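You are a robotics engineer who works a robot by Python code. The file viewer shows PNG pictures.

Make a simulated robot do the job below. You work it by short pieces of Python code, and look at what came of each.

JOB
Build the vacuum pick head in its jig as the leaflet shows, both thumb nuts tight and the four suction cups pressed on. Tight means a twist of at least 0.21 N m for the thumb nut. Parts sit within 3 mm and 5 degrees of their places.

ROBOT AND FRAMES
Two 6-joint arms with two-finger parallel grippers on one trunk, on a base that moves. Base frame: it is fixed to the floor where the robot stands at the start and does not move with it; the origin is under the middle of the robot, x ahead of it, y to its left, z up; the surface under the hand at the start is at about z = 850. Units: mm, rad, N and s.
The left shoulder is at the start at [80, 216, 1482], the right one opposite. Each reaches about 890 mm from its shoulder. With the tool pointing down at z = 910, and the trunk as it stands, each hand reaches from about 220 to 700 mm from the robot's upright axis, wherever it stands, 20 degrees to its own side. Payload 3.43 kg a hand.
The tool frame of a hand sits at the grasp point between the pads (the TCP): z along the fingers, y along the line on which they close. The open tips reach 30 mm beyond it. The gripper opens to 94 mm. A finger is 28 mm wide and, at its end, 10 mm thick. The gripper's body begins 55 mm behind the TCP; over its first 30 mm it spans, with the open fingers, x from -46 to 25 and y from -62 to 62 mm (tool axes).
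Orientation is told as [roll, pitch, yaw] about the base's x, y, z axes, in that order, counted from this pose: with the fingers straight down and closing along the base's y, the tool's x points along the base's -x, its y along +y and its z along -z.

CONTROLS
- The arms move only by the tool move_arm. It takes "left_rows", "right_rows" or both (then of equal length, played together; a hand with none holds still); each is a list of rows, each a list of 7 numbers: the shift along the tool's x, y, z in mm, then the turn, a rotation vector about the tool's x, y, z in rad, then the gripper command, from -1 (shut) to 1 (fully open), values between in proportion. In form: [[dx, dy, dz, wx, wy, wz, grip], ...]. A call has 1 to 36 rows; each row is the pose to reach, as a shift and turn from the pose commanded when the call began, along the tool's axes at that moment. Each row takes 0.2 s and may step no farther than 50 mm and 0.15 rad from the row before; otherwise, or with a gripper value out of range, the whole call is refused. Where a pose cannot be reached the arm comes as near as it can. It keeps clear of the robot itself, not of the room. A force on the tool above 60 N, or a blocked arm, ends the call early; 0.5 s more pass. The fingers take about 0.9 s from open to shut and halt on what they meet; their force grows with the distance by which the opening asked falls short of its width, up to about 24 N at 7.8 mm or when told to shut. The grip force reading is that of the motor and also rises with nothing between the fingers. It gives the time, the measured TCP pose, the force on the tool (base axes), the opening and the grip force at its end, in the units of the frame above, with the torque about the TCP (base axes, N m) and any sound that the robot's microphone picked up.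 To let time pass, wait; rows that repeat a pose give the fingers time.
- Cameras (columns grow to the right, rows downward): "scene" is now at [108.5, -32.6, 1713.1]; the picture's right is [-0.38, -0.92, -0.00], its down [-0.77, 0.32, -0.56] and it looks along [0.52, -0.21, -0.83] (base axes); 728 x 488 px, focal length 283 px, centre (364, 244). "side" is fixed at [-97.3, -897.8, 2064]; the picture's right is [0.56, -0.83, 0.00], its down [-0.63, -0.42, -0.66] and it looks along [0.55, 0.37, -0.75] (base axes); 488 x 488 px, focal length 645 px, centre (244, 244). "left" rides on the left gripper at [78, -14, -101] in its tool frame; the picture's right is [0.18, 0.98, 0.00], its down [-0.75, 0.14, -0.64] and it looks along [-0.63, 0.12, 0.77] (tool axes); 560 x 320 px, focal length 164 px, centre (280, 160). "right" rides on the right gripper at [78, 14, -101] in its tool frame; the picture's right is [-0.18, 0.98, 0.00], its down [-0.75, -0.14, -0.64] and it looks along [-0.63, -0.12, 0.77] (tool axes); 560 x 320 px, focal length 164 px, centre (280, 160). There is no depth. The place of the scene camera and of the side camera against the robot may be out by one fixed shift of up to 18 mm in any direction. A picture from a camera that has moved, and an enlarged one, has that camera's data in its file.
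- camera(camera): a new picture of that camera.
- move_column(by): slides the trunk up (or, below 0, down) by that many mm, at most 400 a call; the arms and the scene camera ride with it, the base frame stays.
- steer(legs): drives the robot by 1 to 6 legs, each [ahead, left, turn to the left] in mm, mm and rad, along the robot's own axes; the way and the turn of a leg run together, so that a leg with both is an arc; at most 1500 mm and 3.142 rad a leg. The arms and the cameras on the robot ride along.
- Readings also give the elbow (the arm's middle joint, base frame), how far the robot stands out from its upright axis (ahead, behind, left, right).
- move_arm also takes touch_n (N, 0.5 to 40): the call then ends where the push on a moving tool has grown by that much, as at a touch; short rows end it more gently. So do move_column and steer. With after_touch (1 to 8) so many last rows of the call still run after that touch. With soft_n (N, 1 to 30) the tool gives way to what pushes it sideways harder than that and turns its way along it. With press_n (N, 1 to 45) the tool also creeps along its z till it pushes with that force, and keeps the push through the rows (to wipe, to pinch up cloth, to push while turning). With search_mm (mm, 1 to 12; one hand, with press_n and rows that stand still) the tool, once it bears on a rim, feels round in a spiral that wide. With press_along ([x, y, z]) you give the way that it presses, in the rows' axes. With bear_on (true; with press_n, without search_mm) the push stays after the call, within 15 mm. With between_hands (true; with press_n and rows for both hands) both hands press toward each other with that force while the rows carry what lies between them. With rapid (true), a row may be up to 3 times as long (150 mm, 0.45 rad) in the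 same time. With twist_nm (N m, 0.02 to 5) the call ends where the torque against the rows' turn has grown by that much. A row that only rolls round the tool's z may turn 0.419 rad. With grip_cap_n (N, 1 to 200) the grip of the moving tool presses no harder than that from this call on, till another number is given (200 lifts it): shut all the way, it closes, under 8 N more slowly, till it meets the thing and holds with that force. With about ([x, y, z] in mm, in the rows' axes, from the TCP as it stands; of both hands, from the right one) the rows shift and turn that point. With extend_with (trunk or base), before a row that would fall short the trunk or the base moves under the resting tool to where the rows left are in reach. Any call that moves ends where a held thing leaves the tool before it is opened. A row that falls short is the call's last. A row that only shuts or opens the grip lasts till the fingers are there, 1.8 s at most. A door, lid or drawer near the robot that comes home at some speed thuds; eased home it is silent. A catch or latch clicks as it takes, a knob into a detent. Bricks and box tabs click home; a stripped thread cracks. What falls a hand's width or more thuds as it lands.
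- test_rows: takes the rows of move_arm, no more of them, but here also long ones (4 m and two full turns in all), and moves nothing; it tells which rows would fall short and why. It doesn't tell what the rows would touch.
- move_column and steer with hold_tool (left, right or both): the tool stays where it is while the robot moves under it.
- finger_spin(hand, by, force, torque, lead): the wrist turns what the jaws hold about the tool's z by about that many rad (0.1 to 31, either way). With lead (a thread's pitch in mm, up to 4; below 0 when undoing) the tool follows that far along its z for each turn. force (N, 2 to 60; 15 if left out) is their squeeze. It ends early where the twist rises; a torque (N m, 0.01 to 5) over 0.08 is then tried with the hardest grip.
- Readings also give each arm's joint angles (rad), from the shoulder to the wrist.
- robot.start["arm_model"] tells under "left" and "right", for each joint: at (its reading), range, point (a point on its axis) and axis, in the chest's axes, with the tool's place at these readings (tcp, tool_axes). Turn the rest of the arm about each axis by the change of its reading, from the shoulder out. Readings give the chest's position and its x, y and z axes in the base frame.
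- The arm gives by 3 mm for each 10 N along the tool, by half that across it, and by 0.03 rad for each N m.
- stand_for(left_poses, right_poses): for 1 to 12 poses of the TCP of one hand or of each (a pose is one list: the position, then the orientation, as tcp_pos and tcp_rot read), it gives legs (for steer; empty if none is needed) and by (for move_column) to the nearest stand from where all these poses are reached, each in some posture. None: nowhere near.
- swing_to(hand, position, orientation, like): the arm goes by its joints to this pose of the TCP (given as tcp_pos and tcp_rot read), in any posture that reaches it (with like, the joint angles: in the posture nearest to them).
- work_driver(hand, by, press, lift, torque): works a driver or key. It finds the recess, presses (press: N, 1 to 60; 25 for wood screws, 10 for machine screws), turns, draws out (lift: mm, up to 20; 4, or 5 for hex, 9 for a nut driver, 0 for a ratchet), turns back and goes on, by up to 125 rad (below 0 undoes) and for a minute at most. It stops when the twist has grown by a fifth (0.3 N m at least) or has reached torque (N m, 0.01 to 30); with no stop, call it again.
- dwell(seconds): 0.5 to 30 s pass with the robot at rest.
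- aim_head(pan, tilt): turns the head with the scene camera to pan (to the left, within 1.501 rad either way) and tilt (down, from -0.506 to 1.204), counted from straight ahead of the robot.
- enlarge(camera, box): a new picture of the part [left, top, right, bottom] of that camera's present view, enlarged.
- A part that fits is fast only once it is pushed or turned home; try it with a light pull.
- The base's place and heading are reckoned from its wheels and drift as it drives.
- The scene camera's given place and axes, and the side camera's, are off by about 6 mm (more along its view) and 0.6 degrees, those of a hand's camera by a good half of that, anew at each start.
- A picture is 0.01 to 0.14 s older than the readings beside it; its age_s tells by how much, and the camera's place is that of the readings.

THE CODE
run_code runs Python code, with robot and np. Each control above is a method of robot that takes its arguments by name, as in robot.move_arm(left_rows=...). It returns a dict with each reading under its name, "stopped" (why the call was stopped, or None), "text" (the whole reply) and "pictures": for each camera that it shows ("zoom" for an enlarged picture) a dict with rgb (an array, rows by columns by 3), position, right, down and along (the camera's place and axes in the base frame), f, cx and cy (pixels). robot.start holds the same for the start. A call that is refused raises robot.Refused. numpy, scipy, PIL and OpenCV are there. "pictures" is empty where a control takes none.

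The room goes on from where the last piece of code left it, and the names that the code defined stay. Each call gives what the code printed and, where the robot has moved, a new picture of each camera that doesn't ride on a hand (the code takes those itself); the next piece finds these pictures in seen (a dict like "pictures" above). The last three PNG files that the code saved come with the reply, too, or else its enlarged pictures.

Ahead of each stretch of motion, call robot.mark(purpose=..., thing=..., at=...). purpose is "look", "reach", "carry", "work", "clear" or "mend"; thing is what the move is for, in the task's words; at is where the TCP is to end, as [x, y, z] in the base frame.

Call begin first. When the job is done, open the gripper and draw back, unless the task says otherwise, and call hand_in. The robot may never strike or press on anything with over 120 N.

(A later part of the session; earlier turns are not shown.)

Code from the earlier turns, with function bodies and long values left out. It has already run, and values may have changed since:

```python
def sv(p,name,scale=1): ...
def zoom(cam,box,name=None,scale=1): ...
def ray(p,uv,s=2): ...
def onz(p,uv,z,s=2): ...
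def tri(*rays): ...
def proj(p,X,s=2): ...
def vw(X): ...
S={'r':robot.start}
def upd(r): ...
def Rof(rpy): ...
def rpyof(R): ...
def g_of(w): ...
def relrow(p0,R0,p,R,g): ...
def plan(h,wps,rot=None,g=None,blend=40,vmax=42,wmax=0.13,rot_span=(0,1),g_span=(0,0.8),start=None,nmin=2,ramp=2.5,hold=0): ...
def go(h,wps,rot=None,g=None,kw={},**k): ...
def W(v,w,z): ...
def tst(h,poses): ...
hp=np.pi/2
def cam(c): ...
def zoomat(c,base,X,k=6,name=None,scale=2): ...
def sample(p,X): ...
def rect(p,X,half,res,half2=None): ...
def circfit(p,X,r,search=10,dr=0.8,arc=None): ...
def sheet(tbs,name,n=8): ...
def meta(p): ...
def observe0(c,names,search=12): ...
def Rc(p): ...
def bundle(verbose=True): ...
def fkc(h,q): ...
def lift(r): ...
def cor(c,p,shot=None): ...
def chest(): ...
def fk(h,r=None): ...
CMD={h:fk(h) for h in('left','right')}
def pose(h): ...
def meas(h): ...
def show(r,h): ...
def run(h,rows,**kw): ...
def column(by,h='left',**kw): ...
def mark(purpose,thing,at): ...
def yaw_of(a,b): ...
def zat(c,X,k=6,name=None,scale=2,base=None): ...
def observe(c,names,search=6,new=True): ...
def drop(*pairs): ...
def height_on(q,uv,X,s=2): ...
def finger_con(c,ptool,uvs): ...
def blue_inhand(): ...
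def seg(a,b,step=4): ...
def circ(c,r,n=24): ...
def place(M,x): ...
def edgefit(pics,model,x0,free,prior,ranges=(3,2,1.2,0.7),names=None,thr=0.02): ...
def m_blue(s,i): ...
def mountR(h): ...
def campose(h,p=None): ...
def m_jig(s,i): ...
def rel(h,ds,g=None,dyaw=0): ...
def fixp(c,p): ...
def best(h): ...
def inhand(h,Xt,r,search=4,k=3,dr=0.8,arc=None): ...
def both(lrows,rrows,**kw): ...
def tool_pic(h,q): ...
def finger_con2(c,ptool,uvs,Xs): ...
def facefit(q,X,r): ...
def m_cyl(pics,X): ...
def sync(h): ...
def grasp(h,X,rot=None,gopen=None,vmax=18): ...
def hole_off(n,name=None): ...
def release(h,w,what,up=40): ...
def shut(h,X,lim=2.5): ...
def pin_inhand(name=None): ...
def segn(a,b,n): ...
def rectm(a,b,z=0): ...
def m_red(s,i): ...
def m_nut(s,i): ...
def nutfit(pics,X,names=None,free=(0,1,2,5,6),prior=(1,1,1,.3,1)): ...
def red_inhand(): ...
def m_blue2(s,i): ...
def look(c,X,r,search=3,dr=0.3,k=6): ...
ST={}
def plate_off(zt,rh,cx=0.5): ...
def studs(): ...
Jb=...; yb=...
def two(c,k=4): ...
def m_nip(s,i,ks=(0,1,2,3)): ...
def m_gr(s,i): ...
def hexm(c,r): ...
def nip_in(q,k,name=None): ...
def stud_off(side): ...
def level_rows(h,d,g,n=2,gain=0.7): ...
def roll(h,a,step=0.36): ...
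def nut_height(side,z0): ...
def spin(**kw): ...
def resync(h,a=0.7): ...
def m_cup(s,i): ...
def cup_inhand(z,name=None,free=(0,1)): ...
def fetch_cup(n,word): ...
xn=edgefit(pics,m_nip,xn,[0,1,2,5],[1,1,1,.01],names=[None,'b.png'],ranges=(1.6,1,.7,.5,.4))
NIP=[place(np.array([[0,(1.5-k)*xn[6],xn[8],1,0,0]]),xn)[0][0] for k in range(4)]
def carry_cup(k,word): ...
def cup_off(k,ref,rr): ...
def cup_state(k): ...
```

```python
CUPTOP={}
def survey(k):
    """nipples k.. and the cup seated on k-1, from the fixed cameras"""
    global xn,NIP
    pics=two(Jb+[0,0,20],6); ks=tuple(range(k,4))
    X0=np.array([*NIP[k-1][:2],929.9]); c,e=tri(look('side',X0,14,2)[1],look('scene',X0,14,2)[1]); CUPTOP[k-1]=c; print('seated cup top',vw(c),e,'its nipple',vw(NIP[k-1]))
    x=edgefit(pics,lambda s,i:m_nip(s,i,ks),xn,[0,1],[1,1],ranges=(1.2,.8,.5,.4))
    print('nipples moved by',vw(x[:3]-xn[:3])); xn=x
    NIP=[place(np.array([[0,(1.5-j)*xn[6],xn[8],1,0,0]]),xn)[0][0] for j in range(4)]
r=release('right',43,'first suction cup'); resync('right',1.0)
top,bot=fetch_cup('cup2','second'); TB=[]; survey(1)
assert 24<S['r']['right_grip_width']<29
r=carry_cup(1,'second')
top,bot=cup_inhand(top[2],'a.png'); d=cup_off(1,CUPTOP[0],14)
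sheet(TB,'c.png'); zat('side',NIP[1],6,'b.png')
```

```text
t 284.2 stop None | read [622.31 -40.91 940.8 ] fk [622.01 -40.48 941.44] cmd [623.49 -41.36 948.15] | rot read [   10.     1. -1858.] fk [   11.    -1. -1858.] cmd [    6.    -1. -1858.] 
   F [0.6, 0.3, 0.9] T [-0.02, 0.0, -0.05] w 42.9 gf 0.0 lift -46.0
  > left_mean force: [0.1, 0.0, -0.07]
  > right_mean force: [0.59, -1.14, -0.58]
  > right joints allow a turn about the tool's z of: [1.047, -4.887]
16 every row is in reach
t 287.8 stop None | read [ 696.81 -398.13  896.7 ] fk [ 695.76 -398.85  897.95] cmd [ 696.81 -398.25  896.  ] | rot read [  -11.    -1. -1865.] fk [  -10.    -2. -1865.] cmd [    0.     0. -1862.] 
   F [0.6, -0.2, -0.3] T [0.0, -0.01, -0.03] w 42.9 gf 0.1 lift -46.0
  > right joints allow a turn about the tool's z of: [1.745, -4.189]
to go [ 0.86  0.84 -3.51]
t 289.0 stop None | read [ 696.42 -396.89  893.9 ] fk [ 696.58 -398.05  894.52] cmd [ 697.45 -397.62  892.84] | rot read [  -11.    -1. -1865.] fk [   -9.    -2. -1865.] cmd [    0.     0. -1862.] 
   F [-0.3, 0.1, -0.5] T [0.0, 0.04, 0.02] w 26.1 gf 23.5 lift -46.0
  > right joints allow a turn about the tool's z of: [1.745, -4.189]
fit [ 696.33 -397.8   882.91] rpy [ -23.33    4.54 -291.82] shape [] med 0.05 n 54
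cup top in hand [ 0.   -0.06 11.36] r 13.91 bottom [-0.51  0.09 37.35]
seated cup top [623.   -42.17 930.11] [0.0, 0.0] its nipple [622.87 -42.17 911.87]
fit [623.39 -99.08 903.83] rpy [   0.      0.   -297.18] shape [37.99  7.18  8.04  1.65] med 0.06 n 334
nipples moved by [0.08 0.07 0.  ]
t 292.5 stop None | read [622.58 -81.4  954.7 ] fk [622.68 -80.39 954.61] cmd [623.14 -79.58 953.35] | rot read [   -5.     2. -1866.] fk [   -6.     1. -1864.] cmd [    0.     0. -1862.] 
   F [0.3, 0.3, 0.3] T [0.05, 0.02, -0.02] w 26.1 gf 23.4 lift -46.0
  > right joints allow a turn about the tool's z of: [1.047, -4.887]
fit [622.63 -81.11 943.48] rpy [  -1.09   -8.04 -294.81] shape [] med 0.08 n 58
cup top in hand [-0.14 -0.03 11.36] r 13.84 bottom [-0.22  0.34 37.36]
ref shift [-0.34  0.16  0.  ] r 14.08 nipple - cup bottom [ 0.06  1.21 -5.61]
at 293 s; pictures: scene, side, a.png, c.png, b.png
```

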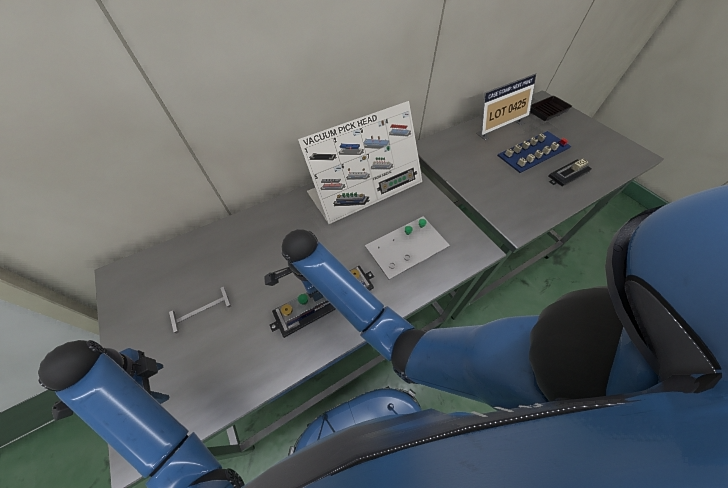

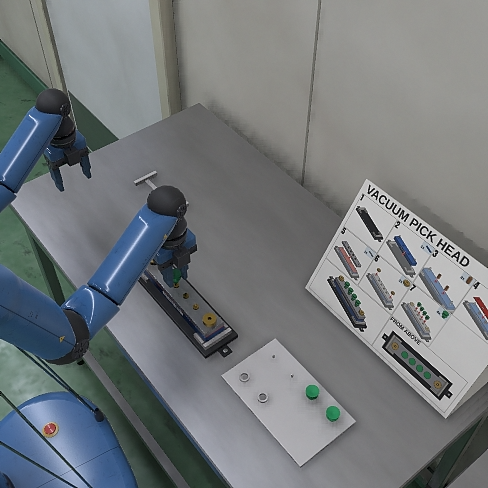

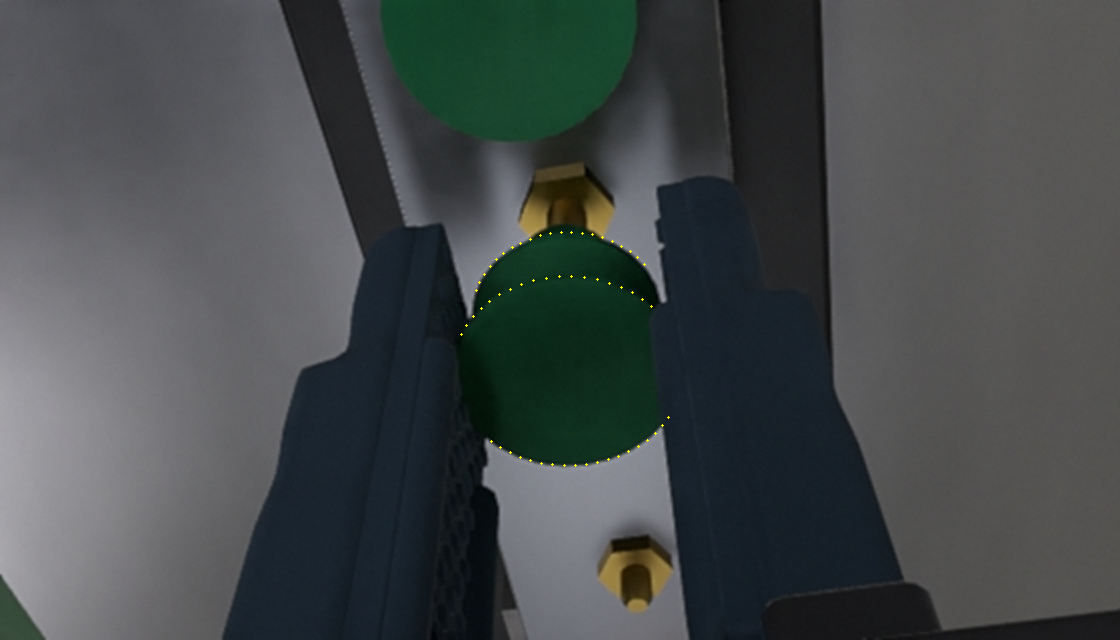

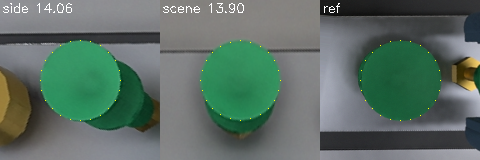

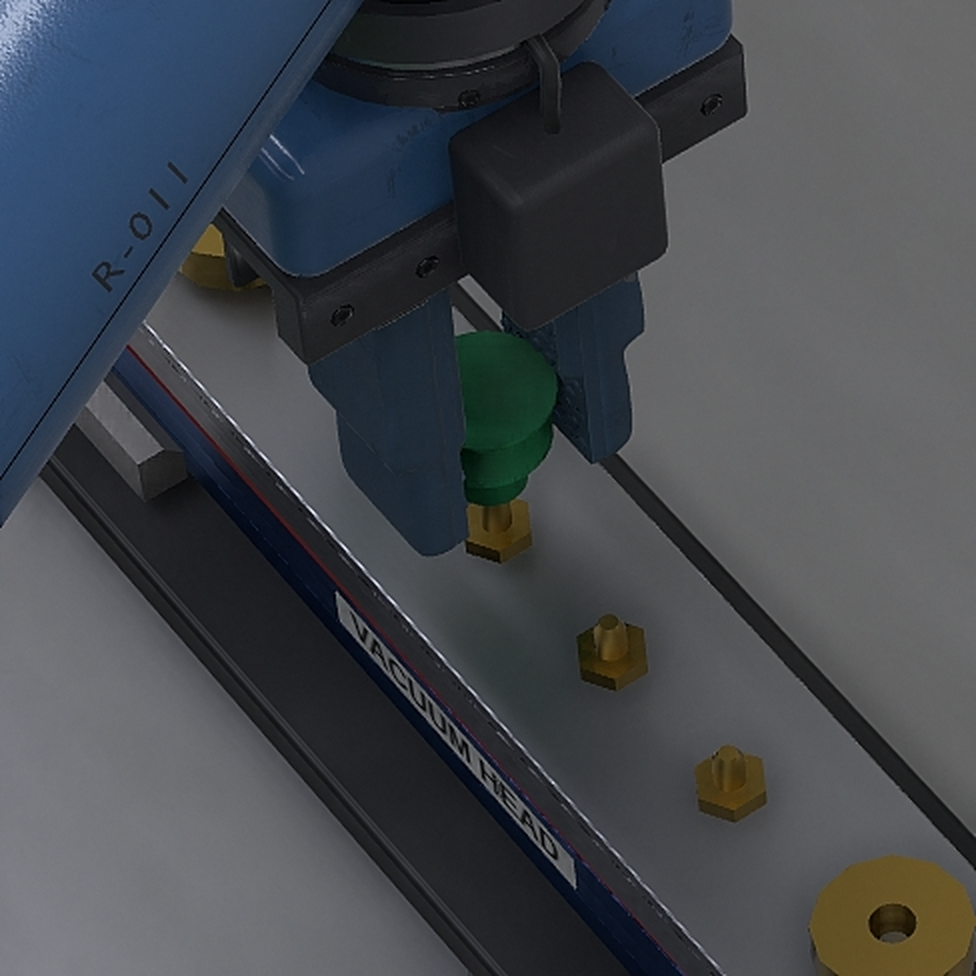

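```python
def seat_cup(k,word,d):
    if np.linalg.norm(d[:2])>0.8:
        dd=d*0.75; dd[2]=0
        run('right',rel('right',[dd+[0,0,min(-.7,(d[2]+2)/2)],dd+[0,0,min(-1,d[2]+2)]])); d=cup_off(k,CUPTOP[k-1],14)
    if np.linalg.norm(d[:2])>1.3: return False
    dd=d*0.6; dd[2]=0
    run('right',rel('right',[dd+[0,0,-z] for z in np.arange(1.3,-d[2]+9.5,1.2)]),touch_n=5)
    if best('right')[0][2]-top[2]>935: return False
    mark('work',word+' suction cup: press it home, try it with a light pull',[*NIP[k][:2],903.8+bot[2]])
    r=run('right',rel('right',[[0,0,0]]*6),press_n=16); x=cup_state(k)
    if x[2]>930.6: return False
    up=r['right_wrist_force'][2]/2.45+1.3
    r=run('right',rel('right',[[0,0,up*f] for f in (.3,.6,.85,1,1,1)])); x=cup_state(k)
    return x[2]<930.6 and r['right_mean force'][2]<-1.5
ok=seat_cup(1,'second',d); print('holds',ok)
```

```text
t 293.2 stop None | read [624.96 -78.66 951.7 ] fk [624.6  -79.27 951.33] cmd [623.19 -78.67 949.75] | rot read [   -5.     2. -1866.] fk [   -6.     1. -1866.] cmd [    0.     0. -1862.] 
   F [-1.2, -0.1, -0.3] T [0.03, 0.0, -0.02] w 26.1 gf 24.3 lift -46.0
  > right joints allow a turn about the tool's z of: [1.047, -4.887]
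ref shift [ 0.28 -0.27  0.  ] r 14.01 nipple - cup bottom [-1.32 -0.98 -2.48]
holds False
at 293 s; pictures: scene, side, 859_zoom.png
```

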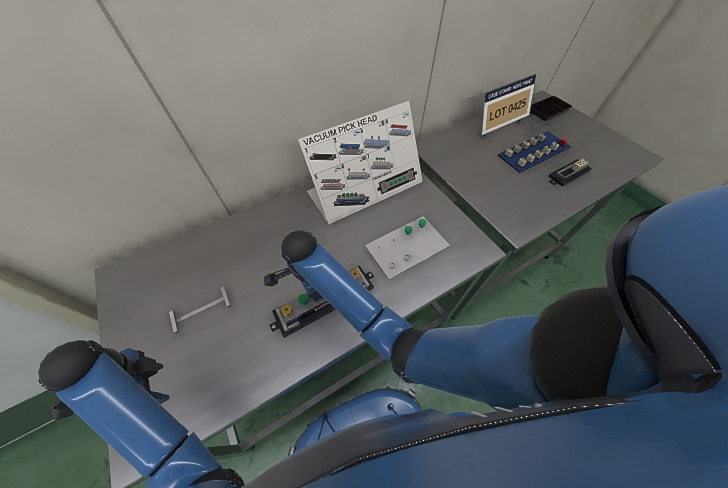

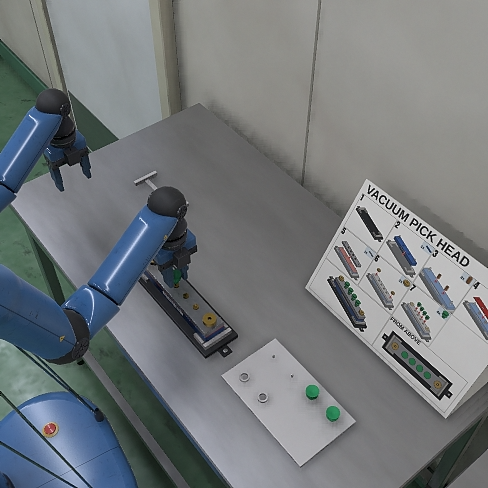

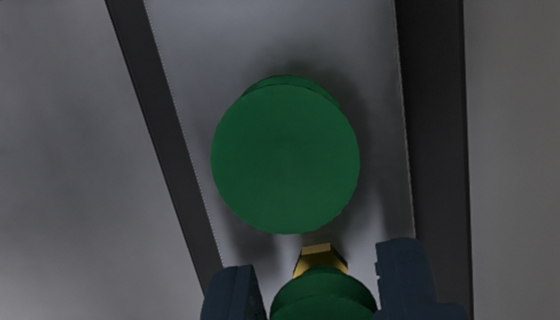

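```python
d=cup_off(1,CUPTOP[0],14); dd=d*0.6; dd[2]=-0.8
r=run('right',rel('right',[dd])); d=cup_off(1,CUPTOP[0],14)
def seat2(k,word,d):
    if np.linalg.norm(d[:2])>1.25: return False
    dd=d*0.5; dd[2]=0
    run('right',rel('right',[dd+[0,0,-z] for z in np.arange(1.2,-d[2]+9.5,1.2)]),touch_n=5)
    if best('right')[0][2]-top[2]>935: return False
    mark('work',word+' suction cup: press it home, try it with a light pull',[*NIP[k][:2],903.8+bot[2]])
    r=run('right',rel('right',[[0,0,0]]*6),press_n=16); x=cup_state(k)
    if x[2]>930.6: return False
    up=r['right_wrist_force'][2]/2.45+1.3
    r=run('right',rel('right',[[0,0,up*f] for f in (.3,.6,.85,1,1,1)])); x=cup_state(k)
    return x[2]<930.6 and r['right_wrist_force'][2]<-1.5
ok=seat2(1,'second',d); print('holds',ok)
```

```text
ref shift [ 0.28 -0.27  0.  ] r 14.01 nipple - cup bottom [-1.32 -0.99 -2.48]
t 293.7 stop None | read [622.32 -79.91 950.3 ] fk [622.59 -80.42 949.87] cmd [622.4  -79.26 948.95] | rot read [   -5.     2. -1866.] fk [   -6.     1. -1865.] cmd [    0.     0. -1862.] 
   F [-0.1, -0.6, 0.2] T [0.02, -0.01, 0.01] w 26.1 gf 23.6 lift -46.0
  > right joints allow a turn about the tool's z of: [1.047, -4.887]
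ref shift [ 0.03 -0.17  0.  ] r 14.03 nipple - cup bottom [ 0.31  0.25 -0.76]
t 295.7 stop None | read [622.25 -80.04 940.5 ] fk [622.97 -80.45 940.67] cmd [622.55 -79.14 939.35] | rot read [    2.     1. -1863.] fk [   -1.    -0. -1864.] cmd [    0.     0. -1862.] 
   F [-0.4, 0.5, 0.9] T [-0.11, -0.2, -0.02] w 26.1 gf 24.1 lift -46.0
  > right joints allow a turn about the tool's z of: [1.047, -4.887]
  > heard: snap
t 297.0 stop None | read [622.16 -80.07 940.4 ] fk [624.51 -79.94 940.82] cmd [624.51 -79.94 940.82] | rot read [    0.     0. -1865.] fk [   -0.     2. -1863.] cmd [   -0.     2. -1863.] 
   F [-0.9, 1.0, 15.2] T [-0.05, 0.03, 0.02] w 26.1 gf 24.3 lift -46.0
  > left_mean force: [0.12, 0.13, 0.44]
  > right_mean force: [-0.69, 1.0, 14.34]
  > right joints allow a turn about the tool's z of: [1.047, -4.887]
fit [623.25 -80.09 929.8 ] rpy [   0.      0.   -791.45] shape [] med 0.06 n 78
cup top by hand 929.85 by side camera 929.8 seated would be 929.8
t 298.3 stop None | read [622.25 -80.04 940.5 ] fk [623.24 -80.36 941.3 ] cmd [624.51 -79.94 948.32] | rot read [    0.     0. -1865.] fk [    0.     2. -1865.] cmd [   -0.     2. -1863.] 
   F [1.4, 1.6, 0.8] T [-0.01, -0.21, 0.03] w 26.1 gf 24.1 lift -46.0
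  > left_mean force: [-0.05, 0.16, 0.12]
  > right_mean force: [1.28, 2.12, 0.18]
  > right joints allow a turn about the tool's z of: [1.047, -4.887]
fit [623.26 -80.1  929.85] rpy [   0.      0.   -791.45] shape [] med 0.08 n 75
cup top by hand 930.12 by side camera 929.85 seated would be 929.8
holds False
at 298 s; pictures: scene, side, b.png
```

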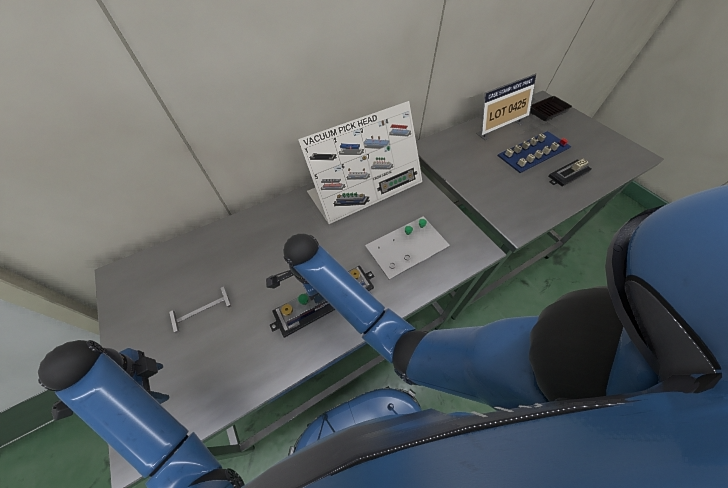

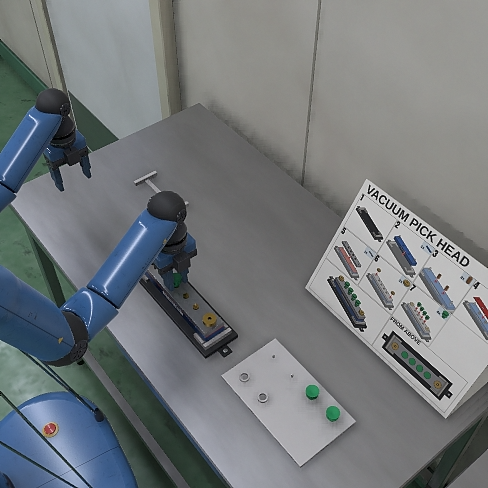

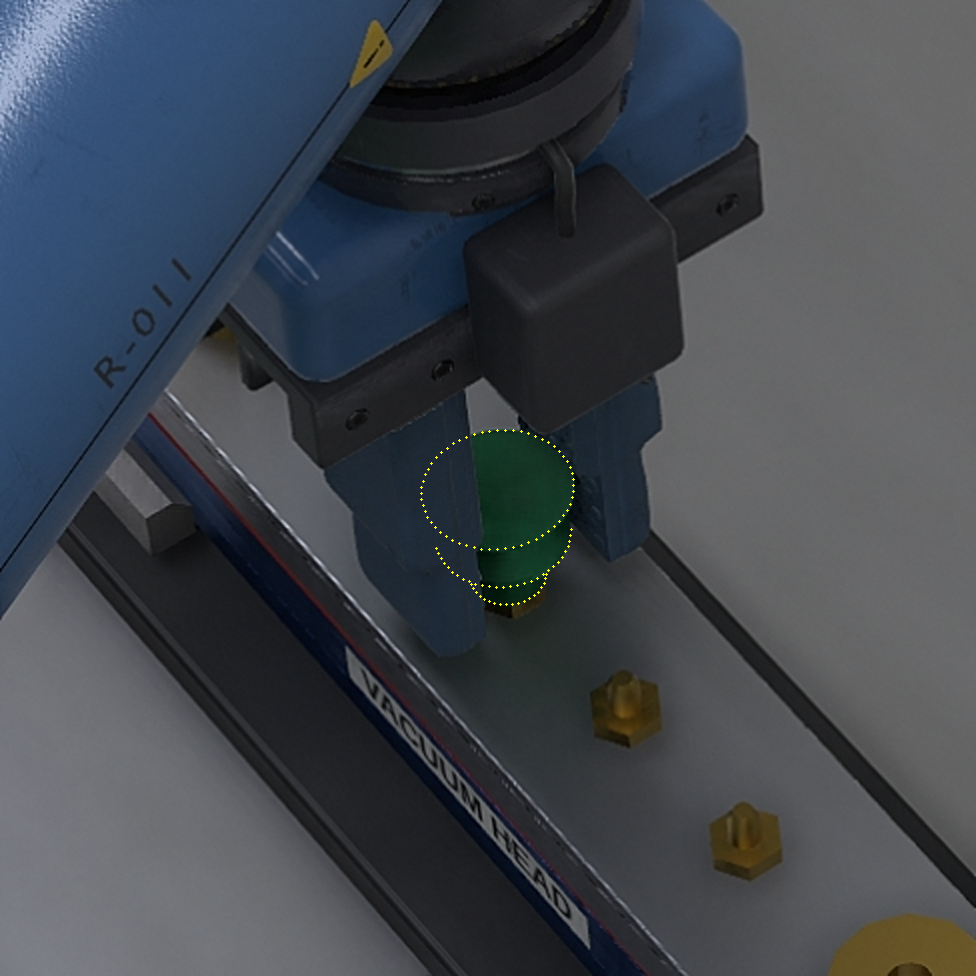

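```python
r=run('right',rel('right',[[0,0,z] for z in (1,1.7,1.7,1.7)])); x=cup_state(1)
if x[2]<930.6 and r['right_wrist_force'][2]<-1.5:
    r=release('right',43,'second suction cup')
    CMD['right']=(best('right')[0],Rof([-0.003,0,yb-hp]))
    top,bot=fetch_cup('cup3','third'); TB=[]; survey(2)
    assert 24<S['r']['right_grip_width']<29
    r=carry_cup(2,'third')
    top,bot=cup_inhand(top[2],'a.png'); d=cup_off(2,CUPTOP[1],14)
    sheet(TB,'c.png'); zat('side',NIP[2],6,'b.png')
```

```text
t 299.2 stop None | read [622.16 -80.07 940.5 ] fk [622.66 -80.54 941.51] cmd [624.51 -79.94 950.02] | rot read [    0.     0. -1865.] fk [   -0.     2. -1865.] cmd [   -0.     2. -1863.] 
   F [1.6, 2.8, -2.3] T [0.0, -0.17, 0.04] w 26.1 gf 24.0 lift -46.0
  > left_mean force: [0.47, 0.51, -0.28]
  > right_mean force: [1.96, 2.98, -2.03]
  > right joints allow a turn about the tool's z of: [1.047, -4.887]
fit [623.26 -80.1  929.81] rpy [   0.      0.   -791.45] shape [] med 0.08 n 76
cup top by hand 930.22 by side camera 929.81 seated would be 929.8
t 300.1 stop None | read [622.29 -81.49 942.7 ] fk [622.53 -80.96 942.19] cmd [624.51 -79.94 950.02] | rot read [   -8.     6. -1866.] fk [   -8.     6. -1864.] cmd [   -0.     2. -1863.] 
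   F [0.4, 1.0, -0.3] T [0.04, 0.01, -0.01] w 43.1 gf 0.2 lift -46.0
  > left_mean force: [0.04, -0.22, 0.03]
  > right_mean force: [0.79, 1.18, -1.08]
  > right joints allow a turn about the tool's z of: [1.047, -4.887]
16 every row is in reach
t 303.6 stop None | read [ 695.82 -459.56  898.  ] fk [ 696.7  -459.11  896.74] cmd [ 697.48 -458.25  896.  ] | rot read [    0.    -1. -1864.] fk [   -1.    -2. -1864.] cmd [    0.     0. -1862.] 
   F [0.6, 0.5, -0.6] T [0.02, 0.0, 0.0] w 43.1 gf 0.0 lift -46.0
  > right joints allow a turn about the tool's z of: [1.92, -4.014]
to go [ 0.46  0.41 -2.99]
t 304.7 stop None | read [ 696.82 -458.09  893.4 ] fk [ 697.25 -458.79  893.94] cmd [ 697.83 -457.94  893.31] | rot read [   -1.    -1. -1864.] fk [   -1.    -2. -1864.] cmd [    0.     0. -1862.] 
   F [1.0, -0.5, 0.1] T [-0.01, 0.01, -0.03] w 26.1 gf 24.4 lift -46.0
  > right joints allow a turn about the tool's z of: [1.92, -4.014]
fit [ 696.93 -457.96  882.9 ] rpy [  -9.84  -32.45 -293.82] shape [] med 0.04 n 56
cup top in hand [ 0.63 -0.16 10.88] r 13.6 bottom [ 0.43  0.69 36.86]
seated cup top [623.3  -80.16 930.2 ] [0.0, 0.0] its nipple [623.24 -80.09 911.87]
fit [623.41 -99.12 903.83] rpy [   0.      0.   -297.18] shape [37.99  7.18  8.04  1.65] med 0.06 n 224
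nipples moved by [ 0.03 -0.05  0.  ]
t 308.4 stop None | read [ 623.01 -118.06  952.6 ] fk [ 622.81 -118.15  953.28] cmd [ 622.88 -118.55  952.86] | rot read [   -1.    -1. -1864.] fk [   -1.    -2. -1864.] cmd [    0.     0. -1862.] 
   F [-0.5, 0.7, -0.3] T [-0.02, -0.02, 0.01] w 26.1 gf 23.8 lift -46.0
  > right joints allow a turn about the tool's z of: [1.047, -4.712]
fit [ 623.15 -118.02  942.32] rpy [  -8.96  -20.69 -291.36] shape [] med 0.09 n 57
cup top in hand [ 0.57  0.04 10.88] r 14.01 bottom [ 0.44  0.59 36.87]
ref shift [-0.24 -0.55  0.  ] r 13.98 nipple - cup bottom [-0.37 -0.42 -4.45]
at 308 s; pictures: scene, side, a.png, c.png, b.png
```

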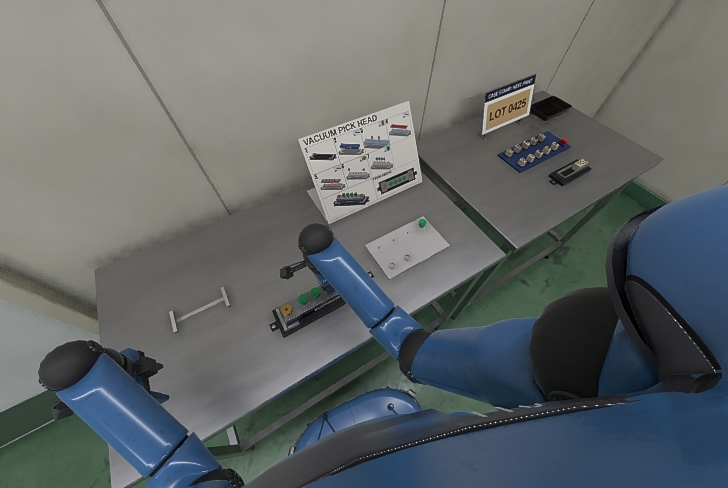

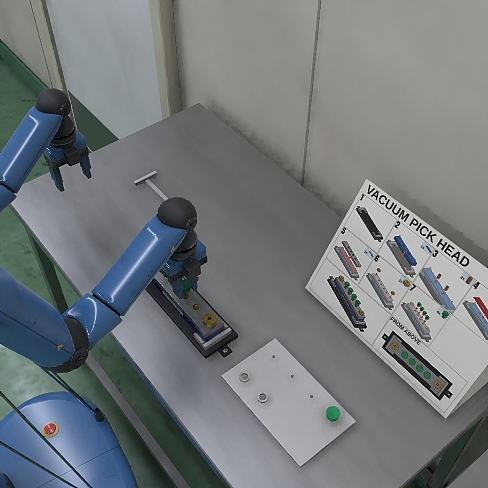

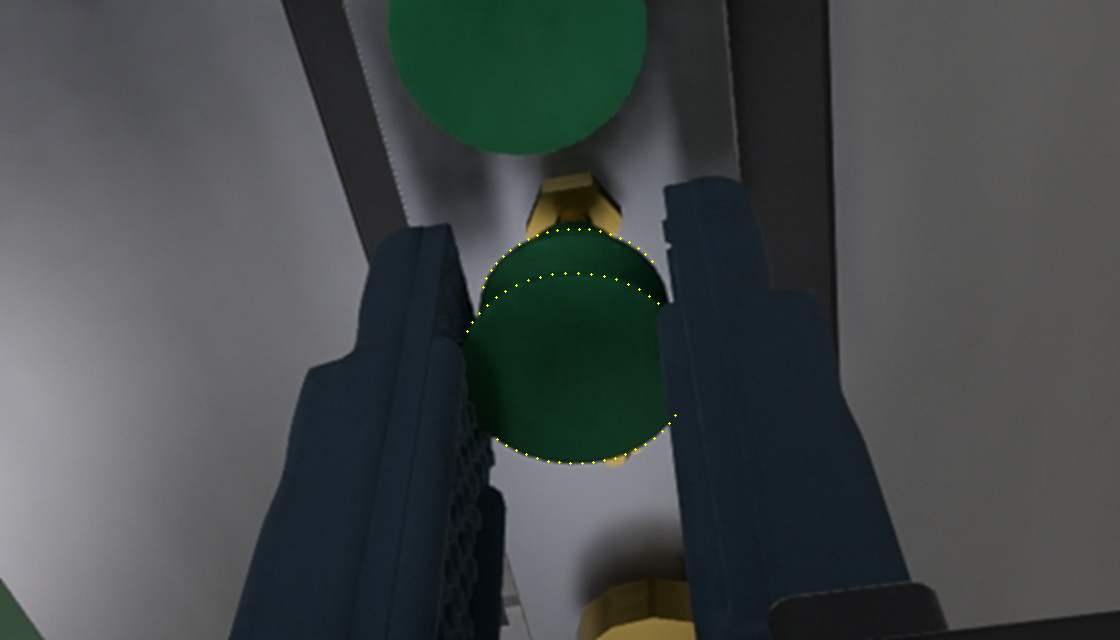

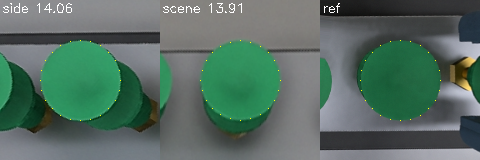

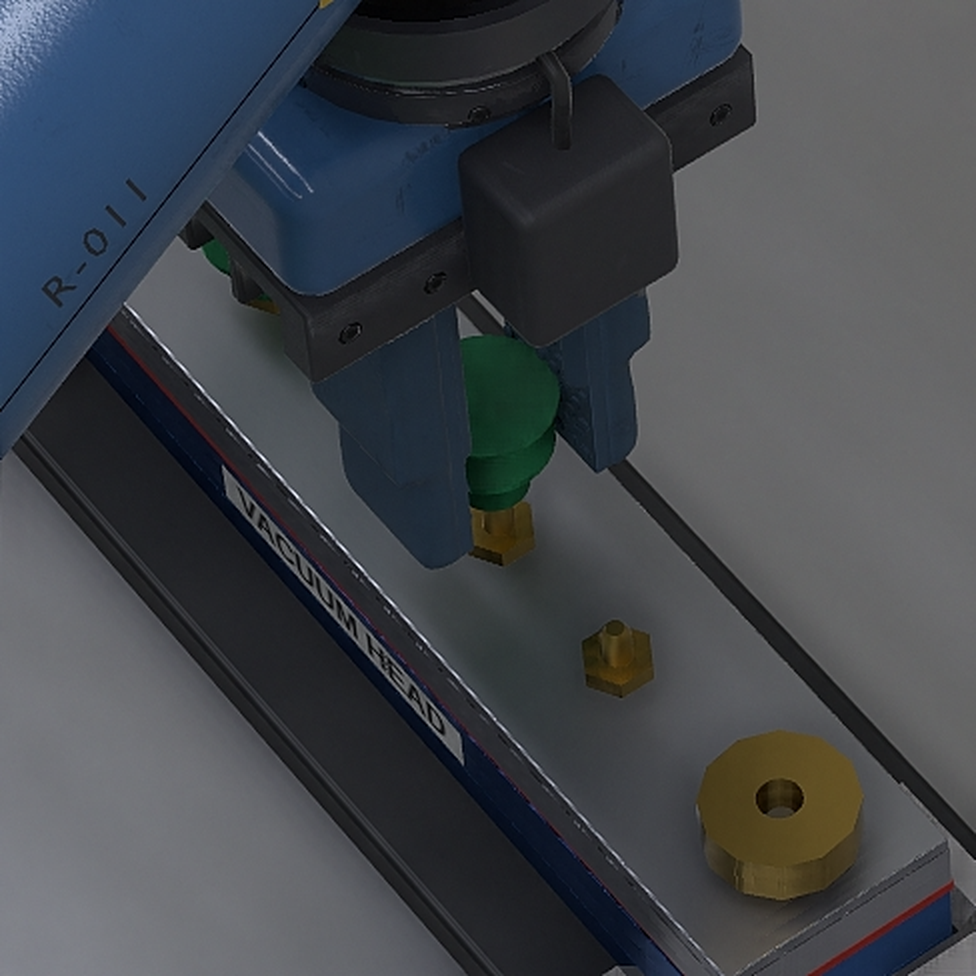

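```python
def seat2(k,word,d):
    if np.linalg.norm(d[:2])>1.25: return False
    dd=d*0.5; dd[2]=0
    run('right',rel('right',[dd+[0,0,-z] for z in np.arange(1.2,-d[2]+9.5,1.2)]),touch_n=5)
    if best('right')[0][2]-top[2]>935: return False
    mark('work',word+' suction cup: press it home, try it with a light pull',[*NIP[k][:2],903.8+bot[2]])
    r=run('right',rel('right',[[0,0,0]]*6),press_n=15); x=cup_state(k)
    if x[2]>930.6: return False
    up=r['right_wrist_force'][2]/2.05+1.9
    r=run('right',rel('right',[[0,0,up*f] for f in (.3,.6,.85,1,1,1)])); x=cup_state(k)
    return x[2]<930.6 and r['right_wrist_force'][2]<-1.5
ok=seat2(2,'third',d); print('holds',ok)
```

```text
t 311.5 stop stopped in row 11 (right hand): the force on the tool changed by as much as was asked; the commanded pose now lies on the row's line, as far along as the tool got | read [ 623.53 -118.74  941.5 ] fk [ 623.07 -119.    940.64] cmd [ 623.07 -119.    940.64] | rot read [   -8.     0. -1864.] fk [   -7.    -2. -1864.] cmd [   -7.    -2. -1864.] 
   F [-0.1, -1.0, -0.4] T [0.1, 0.2, 0.03] w 26.1 gf 23.7 lift -46.0
  > right joints allow a turn about the tool's z of: [1.047, -4.712]
  > heard: snap
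  > stopped in row 11 (right hand): the force on the tool changed by as much as was asked; the commanded pose now lies on the row's line, as far along as the tool got
t 312.8 stop None | read [ 623.53 -118.74  941.4 ] fk [ 624.45 -118.19  940.14] cmd [ 624.45 -118.19  940.14] | rot read [   -5.    -2. -1864.] fk [   -6.    -4. -1863.] cmd [   -6.    -4. -1863.] 
   F [-2.8, -4.5, 14.1] T [0.03, 0.22, 0.06] w 26.1 gf 24.1 lift -46.0
  > left_mean force: [0.12, -0.14, 0.3]
  > right_mean force: [-2.57, -2.61, 12.71]
  > right joints allow a turn about the tool's z of: [1.047, -4.712]
fit [ 623.52 -118.1   929.88] rpy [   0.      0.   -791.45] shape [] med 0.06 n 74
cup top by hand 929.71 by side camera 929.88 seated would be 929.8
t 314.1 stop None | read [ 623.63 -118.71  941.4 ] fk [ 623.43 -118.44  941.27] cmd [ 624.45 -118.19  948.91] | rot read [   -5.    -4. -1864.] fk [   -3.    -3. -1865.] cmd [   -6.    -4. -1863.] 
   F [-1.9, -0.9, -4.4] T [0.03, 0.05, 0.02] w 26.1 gf 23.8 lift -46.0
  > left_mean force: [-0.72, -0.3, -0.35]
  > right_mean force: [-1.84, -1.95, -4.29]
  > right joints allow a turn about the tool's z of: [1.047, -4.712]
fit [ 623.55 -118.11  929.93] rpy [   0.      0.   -791.45] shape [] med 0.06 n 75
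cup top by hand 930.28 by side camera 929.93 seated would be 929.8
holds True
at 314 s; pictures: scene, side, b.png
```

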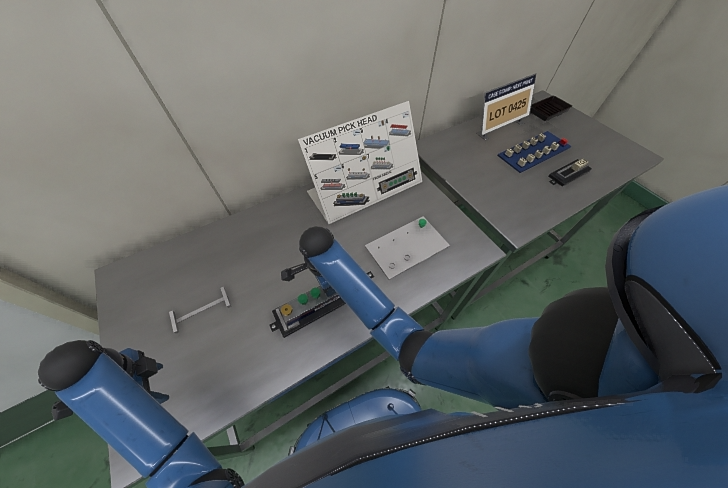

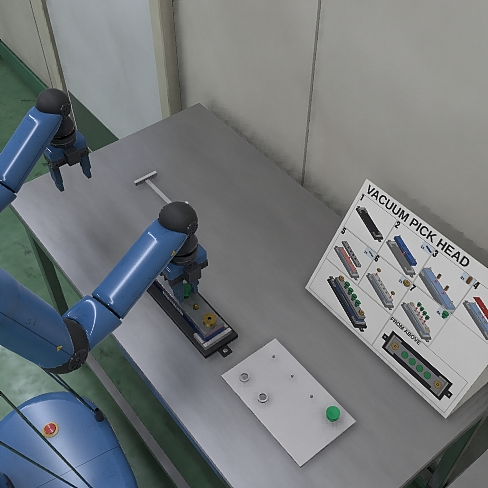

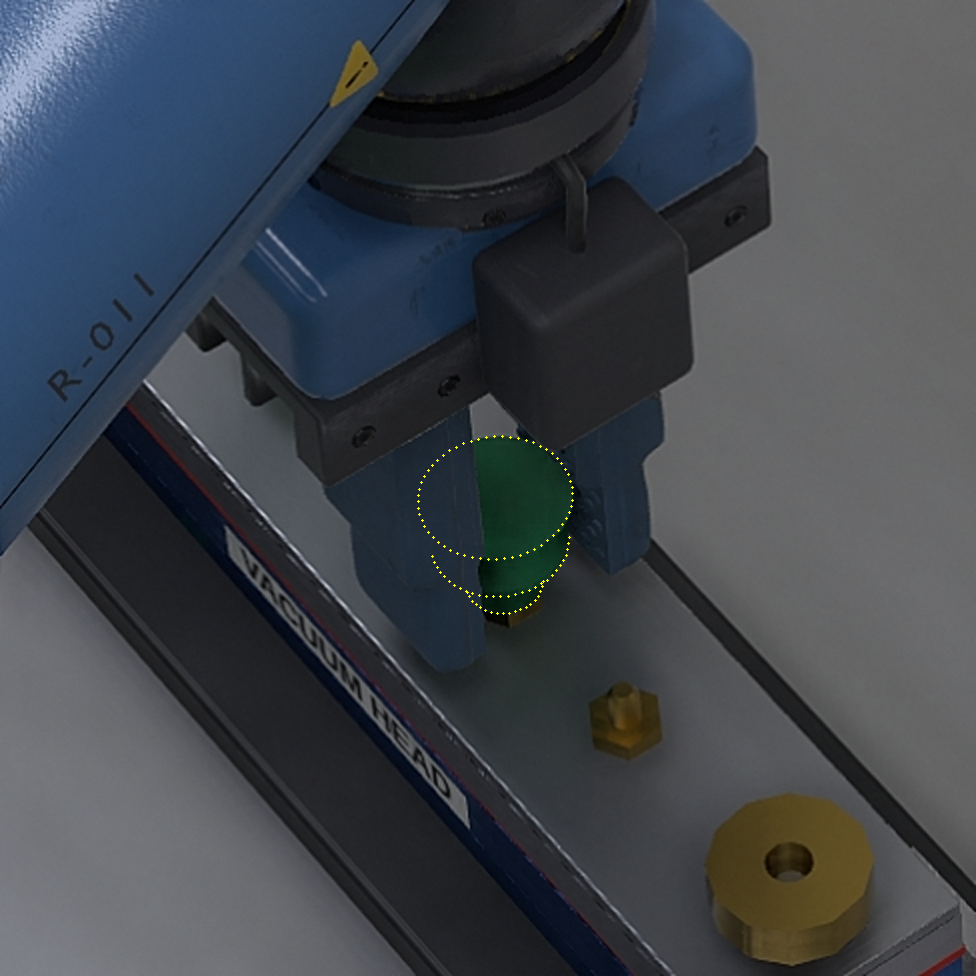

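```python
r=release('right',43,'third suction cup')
CMD['right']=(best('right')[0],Rof([-0.002,-0.002,yb-hp]))
top,bot=fetch_cup('cup4','fourth'); TB=[]; survey(3)
X0=np.array([*ST['R'][:2],914.8]); NR=tri(look('side',X0,4.22)[1],look('scene',X0,4.22)[1])[0]; print('right nut top',vw(NR))
assert 24<S['r']['right_grip_width']<29
r=carry_cup(3,'fourth')
top,bot=cup_inhand(top[2],'a.png'); d=cup_off(3,CUPTOP[2],14)
sheet(TB,'c.png'); zat('side',NIP[3],6,'b.png')
```

```text
t 315.9 stop None | read [ 623.34 -117.12  940.1 ] fk [ 622.86 -118.58  940.42] cmd [ 624.45 -118.19  948.91] | rot read [   -4.    -2. -1864.] fk [   -3.    -3. -1865.] cmd [   -6.    -4. -1863.] 
   F [0.1, -0.4, 0.3] T [0.02, -0.03, 0.01] w 42.9 gf 0.0 lift -46.0
  > left_mean force: [0.01, -0.18, 0.06]
  > right_mean force: [-0.18, 0.01, -0.07]
  > right joints allow a turn about the tool's z of: [1.047, -4.712]
17 every row is in reach
t 319.5 stop None | read [ 699.62 -517.6   896.2 ] fk [ 699.65 -517.33  897.36] cmd [ 698.04 -518.18  896.  ] | rot read [    3.    -1. -1862.] fk [    5.    -1. -1863.] cmd [    0.     0. -1862.] 
   F [0.2, 0.0, -0.7] T [-0.03, -0.01, -0.03] w 42.9 gf 0.0 lift -46.0
  > right joints allow a turn about the tool's z of: [1.92, -4.014]
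to go [-1.44 -1.01 -3.07]
t 320.6 stop None | read [ 698.83 -517.74  894.8 ] fk [ 698.8  -518.15  894.72] cmd [ 696.96 -518.95  893.24] | rot read [    3.    -2. -1862.] fk [    4.    -0. -1863.] cmd [    0.     0. -1862.] 
   F [-0.4, 1.2, 1.2] T [0.03, -0.01, -0.01] w 25.9 gf 24.1 lift -46.0
  > right joints allow a turn about the tool's z of: [1.92, -4.014]
fit [ 698.86 -517.77  882.91] rpy [ -23.27   38.61 -292.32] shape [] med 0.04 n 56
cup top in hand [ 0.19 -0.09 11.94] r 13.97 bottom [-0.42 -1.14 37.91]
seated cup top [ 623.6  -118.08  930.04] [0.0, 0.0] its nipple [ 623.56 -118.12  911.87]
fit [623.43 -99.12 903.83] rpy [   0.      0.   -297.18] shape [37.99  7.18  8.04  1.65] med 0.05 n 112
nipples moved by [0.02 0.01 0.  ]
right nut top [ 624.48 -207.01  915.2 ]
t 324.7 stop None | read [ 624.72 -155.48  955.3 ] fk [ 624.4  -156.15  954.5 ] cmd [ 625.01 -155.66  953.91] | rot read [    3.    -2. -1862.] fk [    3.    -2. -1863.] cmd [    0.     0. -1862.] 
   F [-0.3, -0.1, 0.0] T [0.01, 0.0, 0.0] w 25.9 gf 24.0 lift -46.0
  > right joints allow a turn about the tool's z of: [1.222, -4.712]
fit [ 624.71 -155.97  942.87] rpy [ -27.74   33.49 -291.54] shape [] med 0.07 n 54
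cup top in hand [ 0.11 -0.02 11.94] r 14.21 bottom [-0.57 -0.98 37.92]
ref shift [-0.24 -0.25  0.  ] r 13.97 nipple - cup bottom [-0.22  0.36 -5.02]
at 325 s; pictures: scene, side, a.png, c.png, b.png
```

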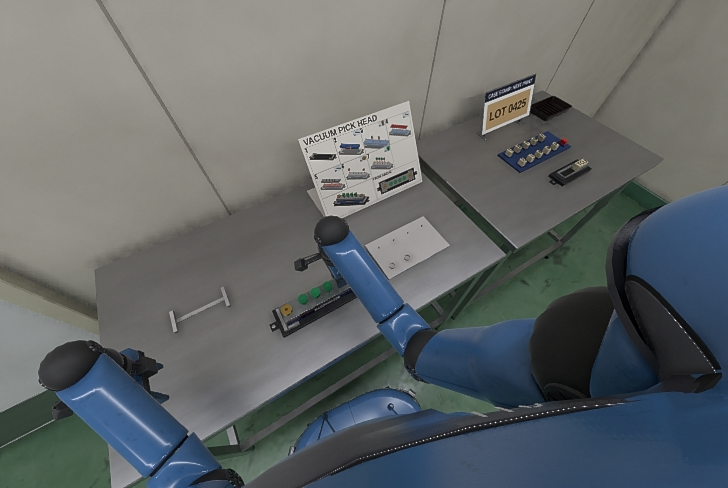

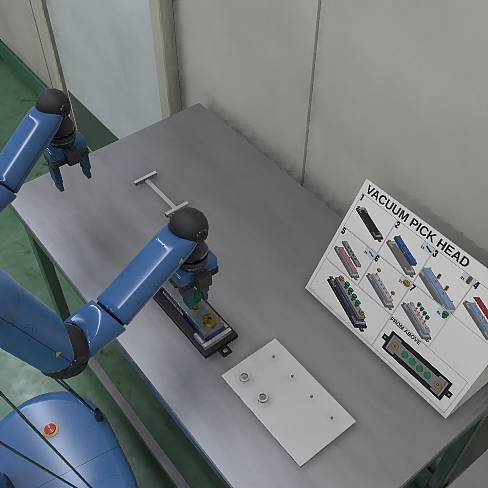

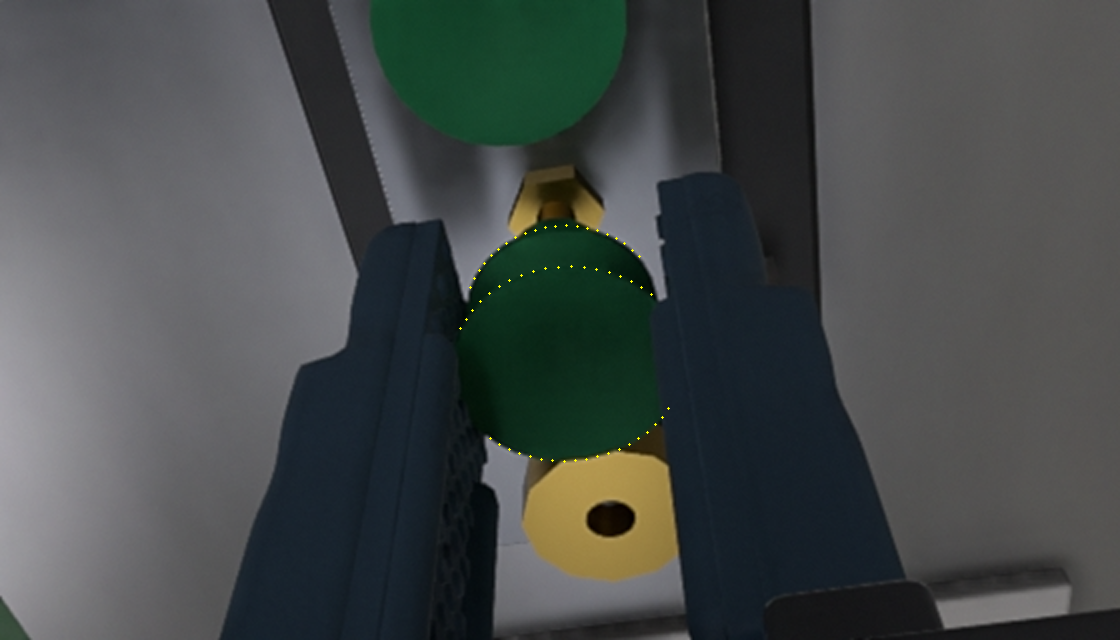

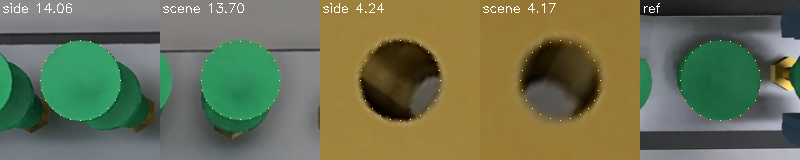

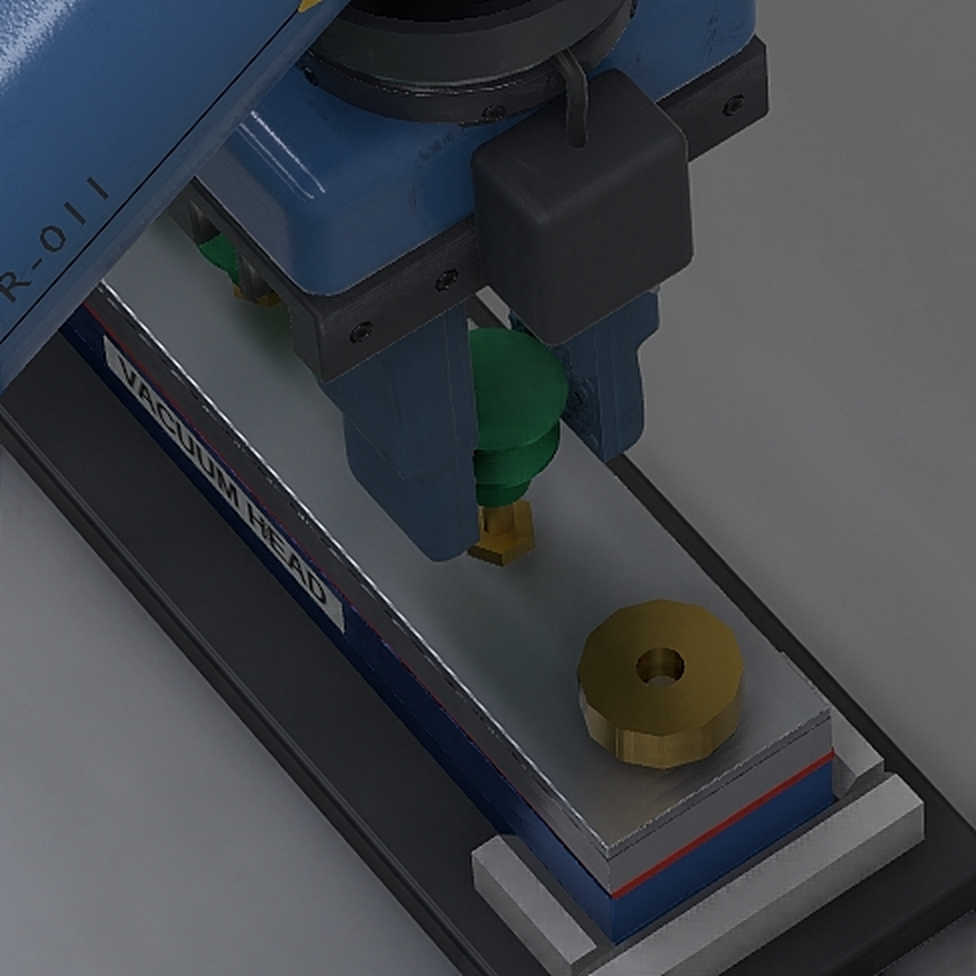

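```python
ok=seat2(3,'fourth',d+W(-0.3,0,0)); print('holds',ok)
```

```text
t 327.8 stop stopped in row 12 (right hand): the force on the tool changed by as much as was asked; the commanded pose now lies on the row's line, as far along as the tool got | read [ 622.75 -156.2   940.8 ] fk [ 623.78 -155.99  941.78] cmd [ 623.78 -155.99  941.78] | rot read [   14.    -3. -1866.] fk [   15.    -5. -1864.] cmd [   15.    -5. -1864.] 
   F [0.7, -2.6, -1.5] T [-0.08, -0.24, 0.02] w 25.9 gf 24.4 lift -46.0
  > right joints allow a turn about the tool's z of: [1.222, -4.712]
  > heard: snap
  > stopped in row 12 (right hand): the force on the tool changed by as much as was asked; the commanded pose now lies on the row's line, as far along as the tool got
t 329.1 stop None | read [ 622.46 -156.29  940.7 ] fk [ 625.05 -155.84  940.82] cmd [ 625.05 -155.84  940.82] | rot read [   16.    -1. -1866.] fk [   14.    -1. -1864.] cmd [   14.    -1. -1864.] 
   F [-3.9, -4.5, 15.3] T [-0.12, -0.12, -0.05] w 25.9 gf 23.6 lift -46.0
  > left_mean force: [-0.15, -0.23, 0.04]
  > right_mean force: [-2.26, -4.15, 13.93]
  > right joints allow a turn about the tool's z of: [1.222, -4.712]
fit [ 623.85 -156.09  930.1 ] rpy [   0.      0.   -791.45] shape [] med 0.08 n 81
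cup top by hand 929.3 by side camera 930.1 seated would be 929.8
t 330.4 stop None | read [ 622.62 -156.14  940.7 ] fk [ 623.65 -156.05  942.39] cmd [ 625.05 -155.84  950.18] | rot read [   10.     0. -1863.] fk [   14.    -1. -1865.] cmd [   14.    -1. -1864.] 
   F [0.7, -2.8, -5.4] T [-0.12, -0.28, -0.02] w 25.9 gf 23.9 lift -46.0
  > left_mean force: [-0.08, 0.12, -0.1]
  > right_mean force: [0.16, -3.14, -6.6]
  > right joints allow a turn about the tool's z of: [1.222, -4.712]
fit [ 623.94 -156.15  930.48] rpy [   0.      0.   -791.45] shape [] med 0.08 n 77
cup top by hand 929.95 by side camera 930.48 seated would be 929.8
holds True
at 330 s; pictures: scene, side, b.png
```

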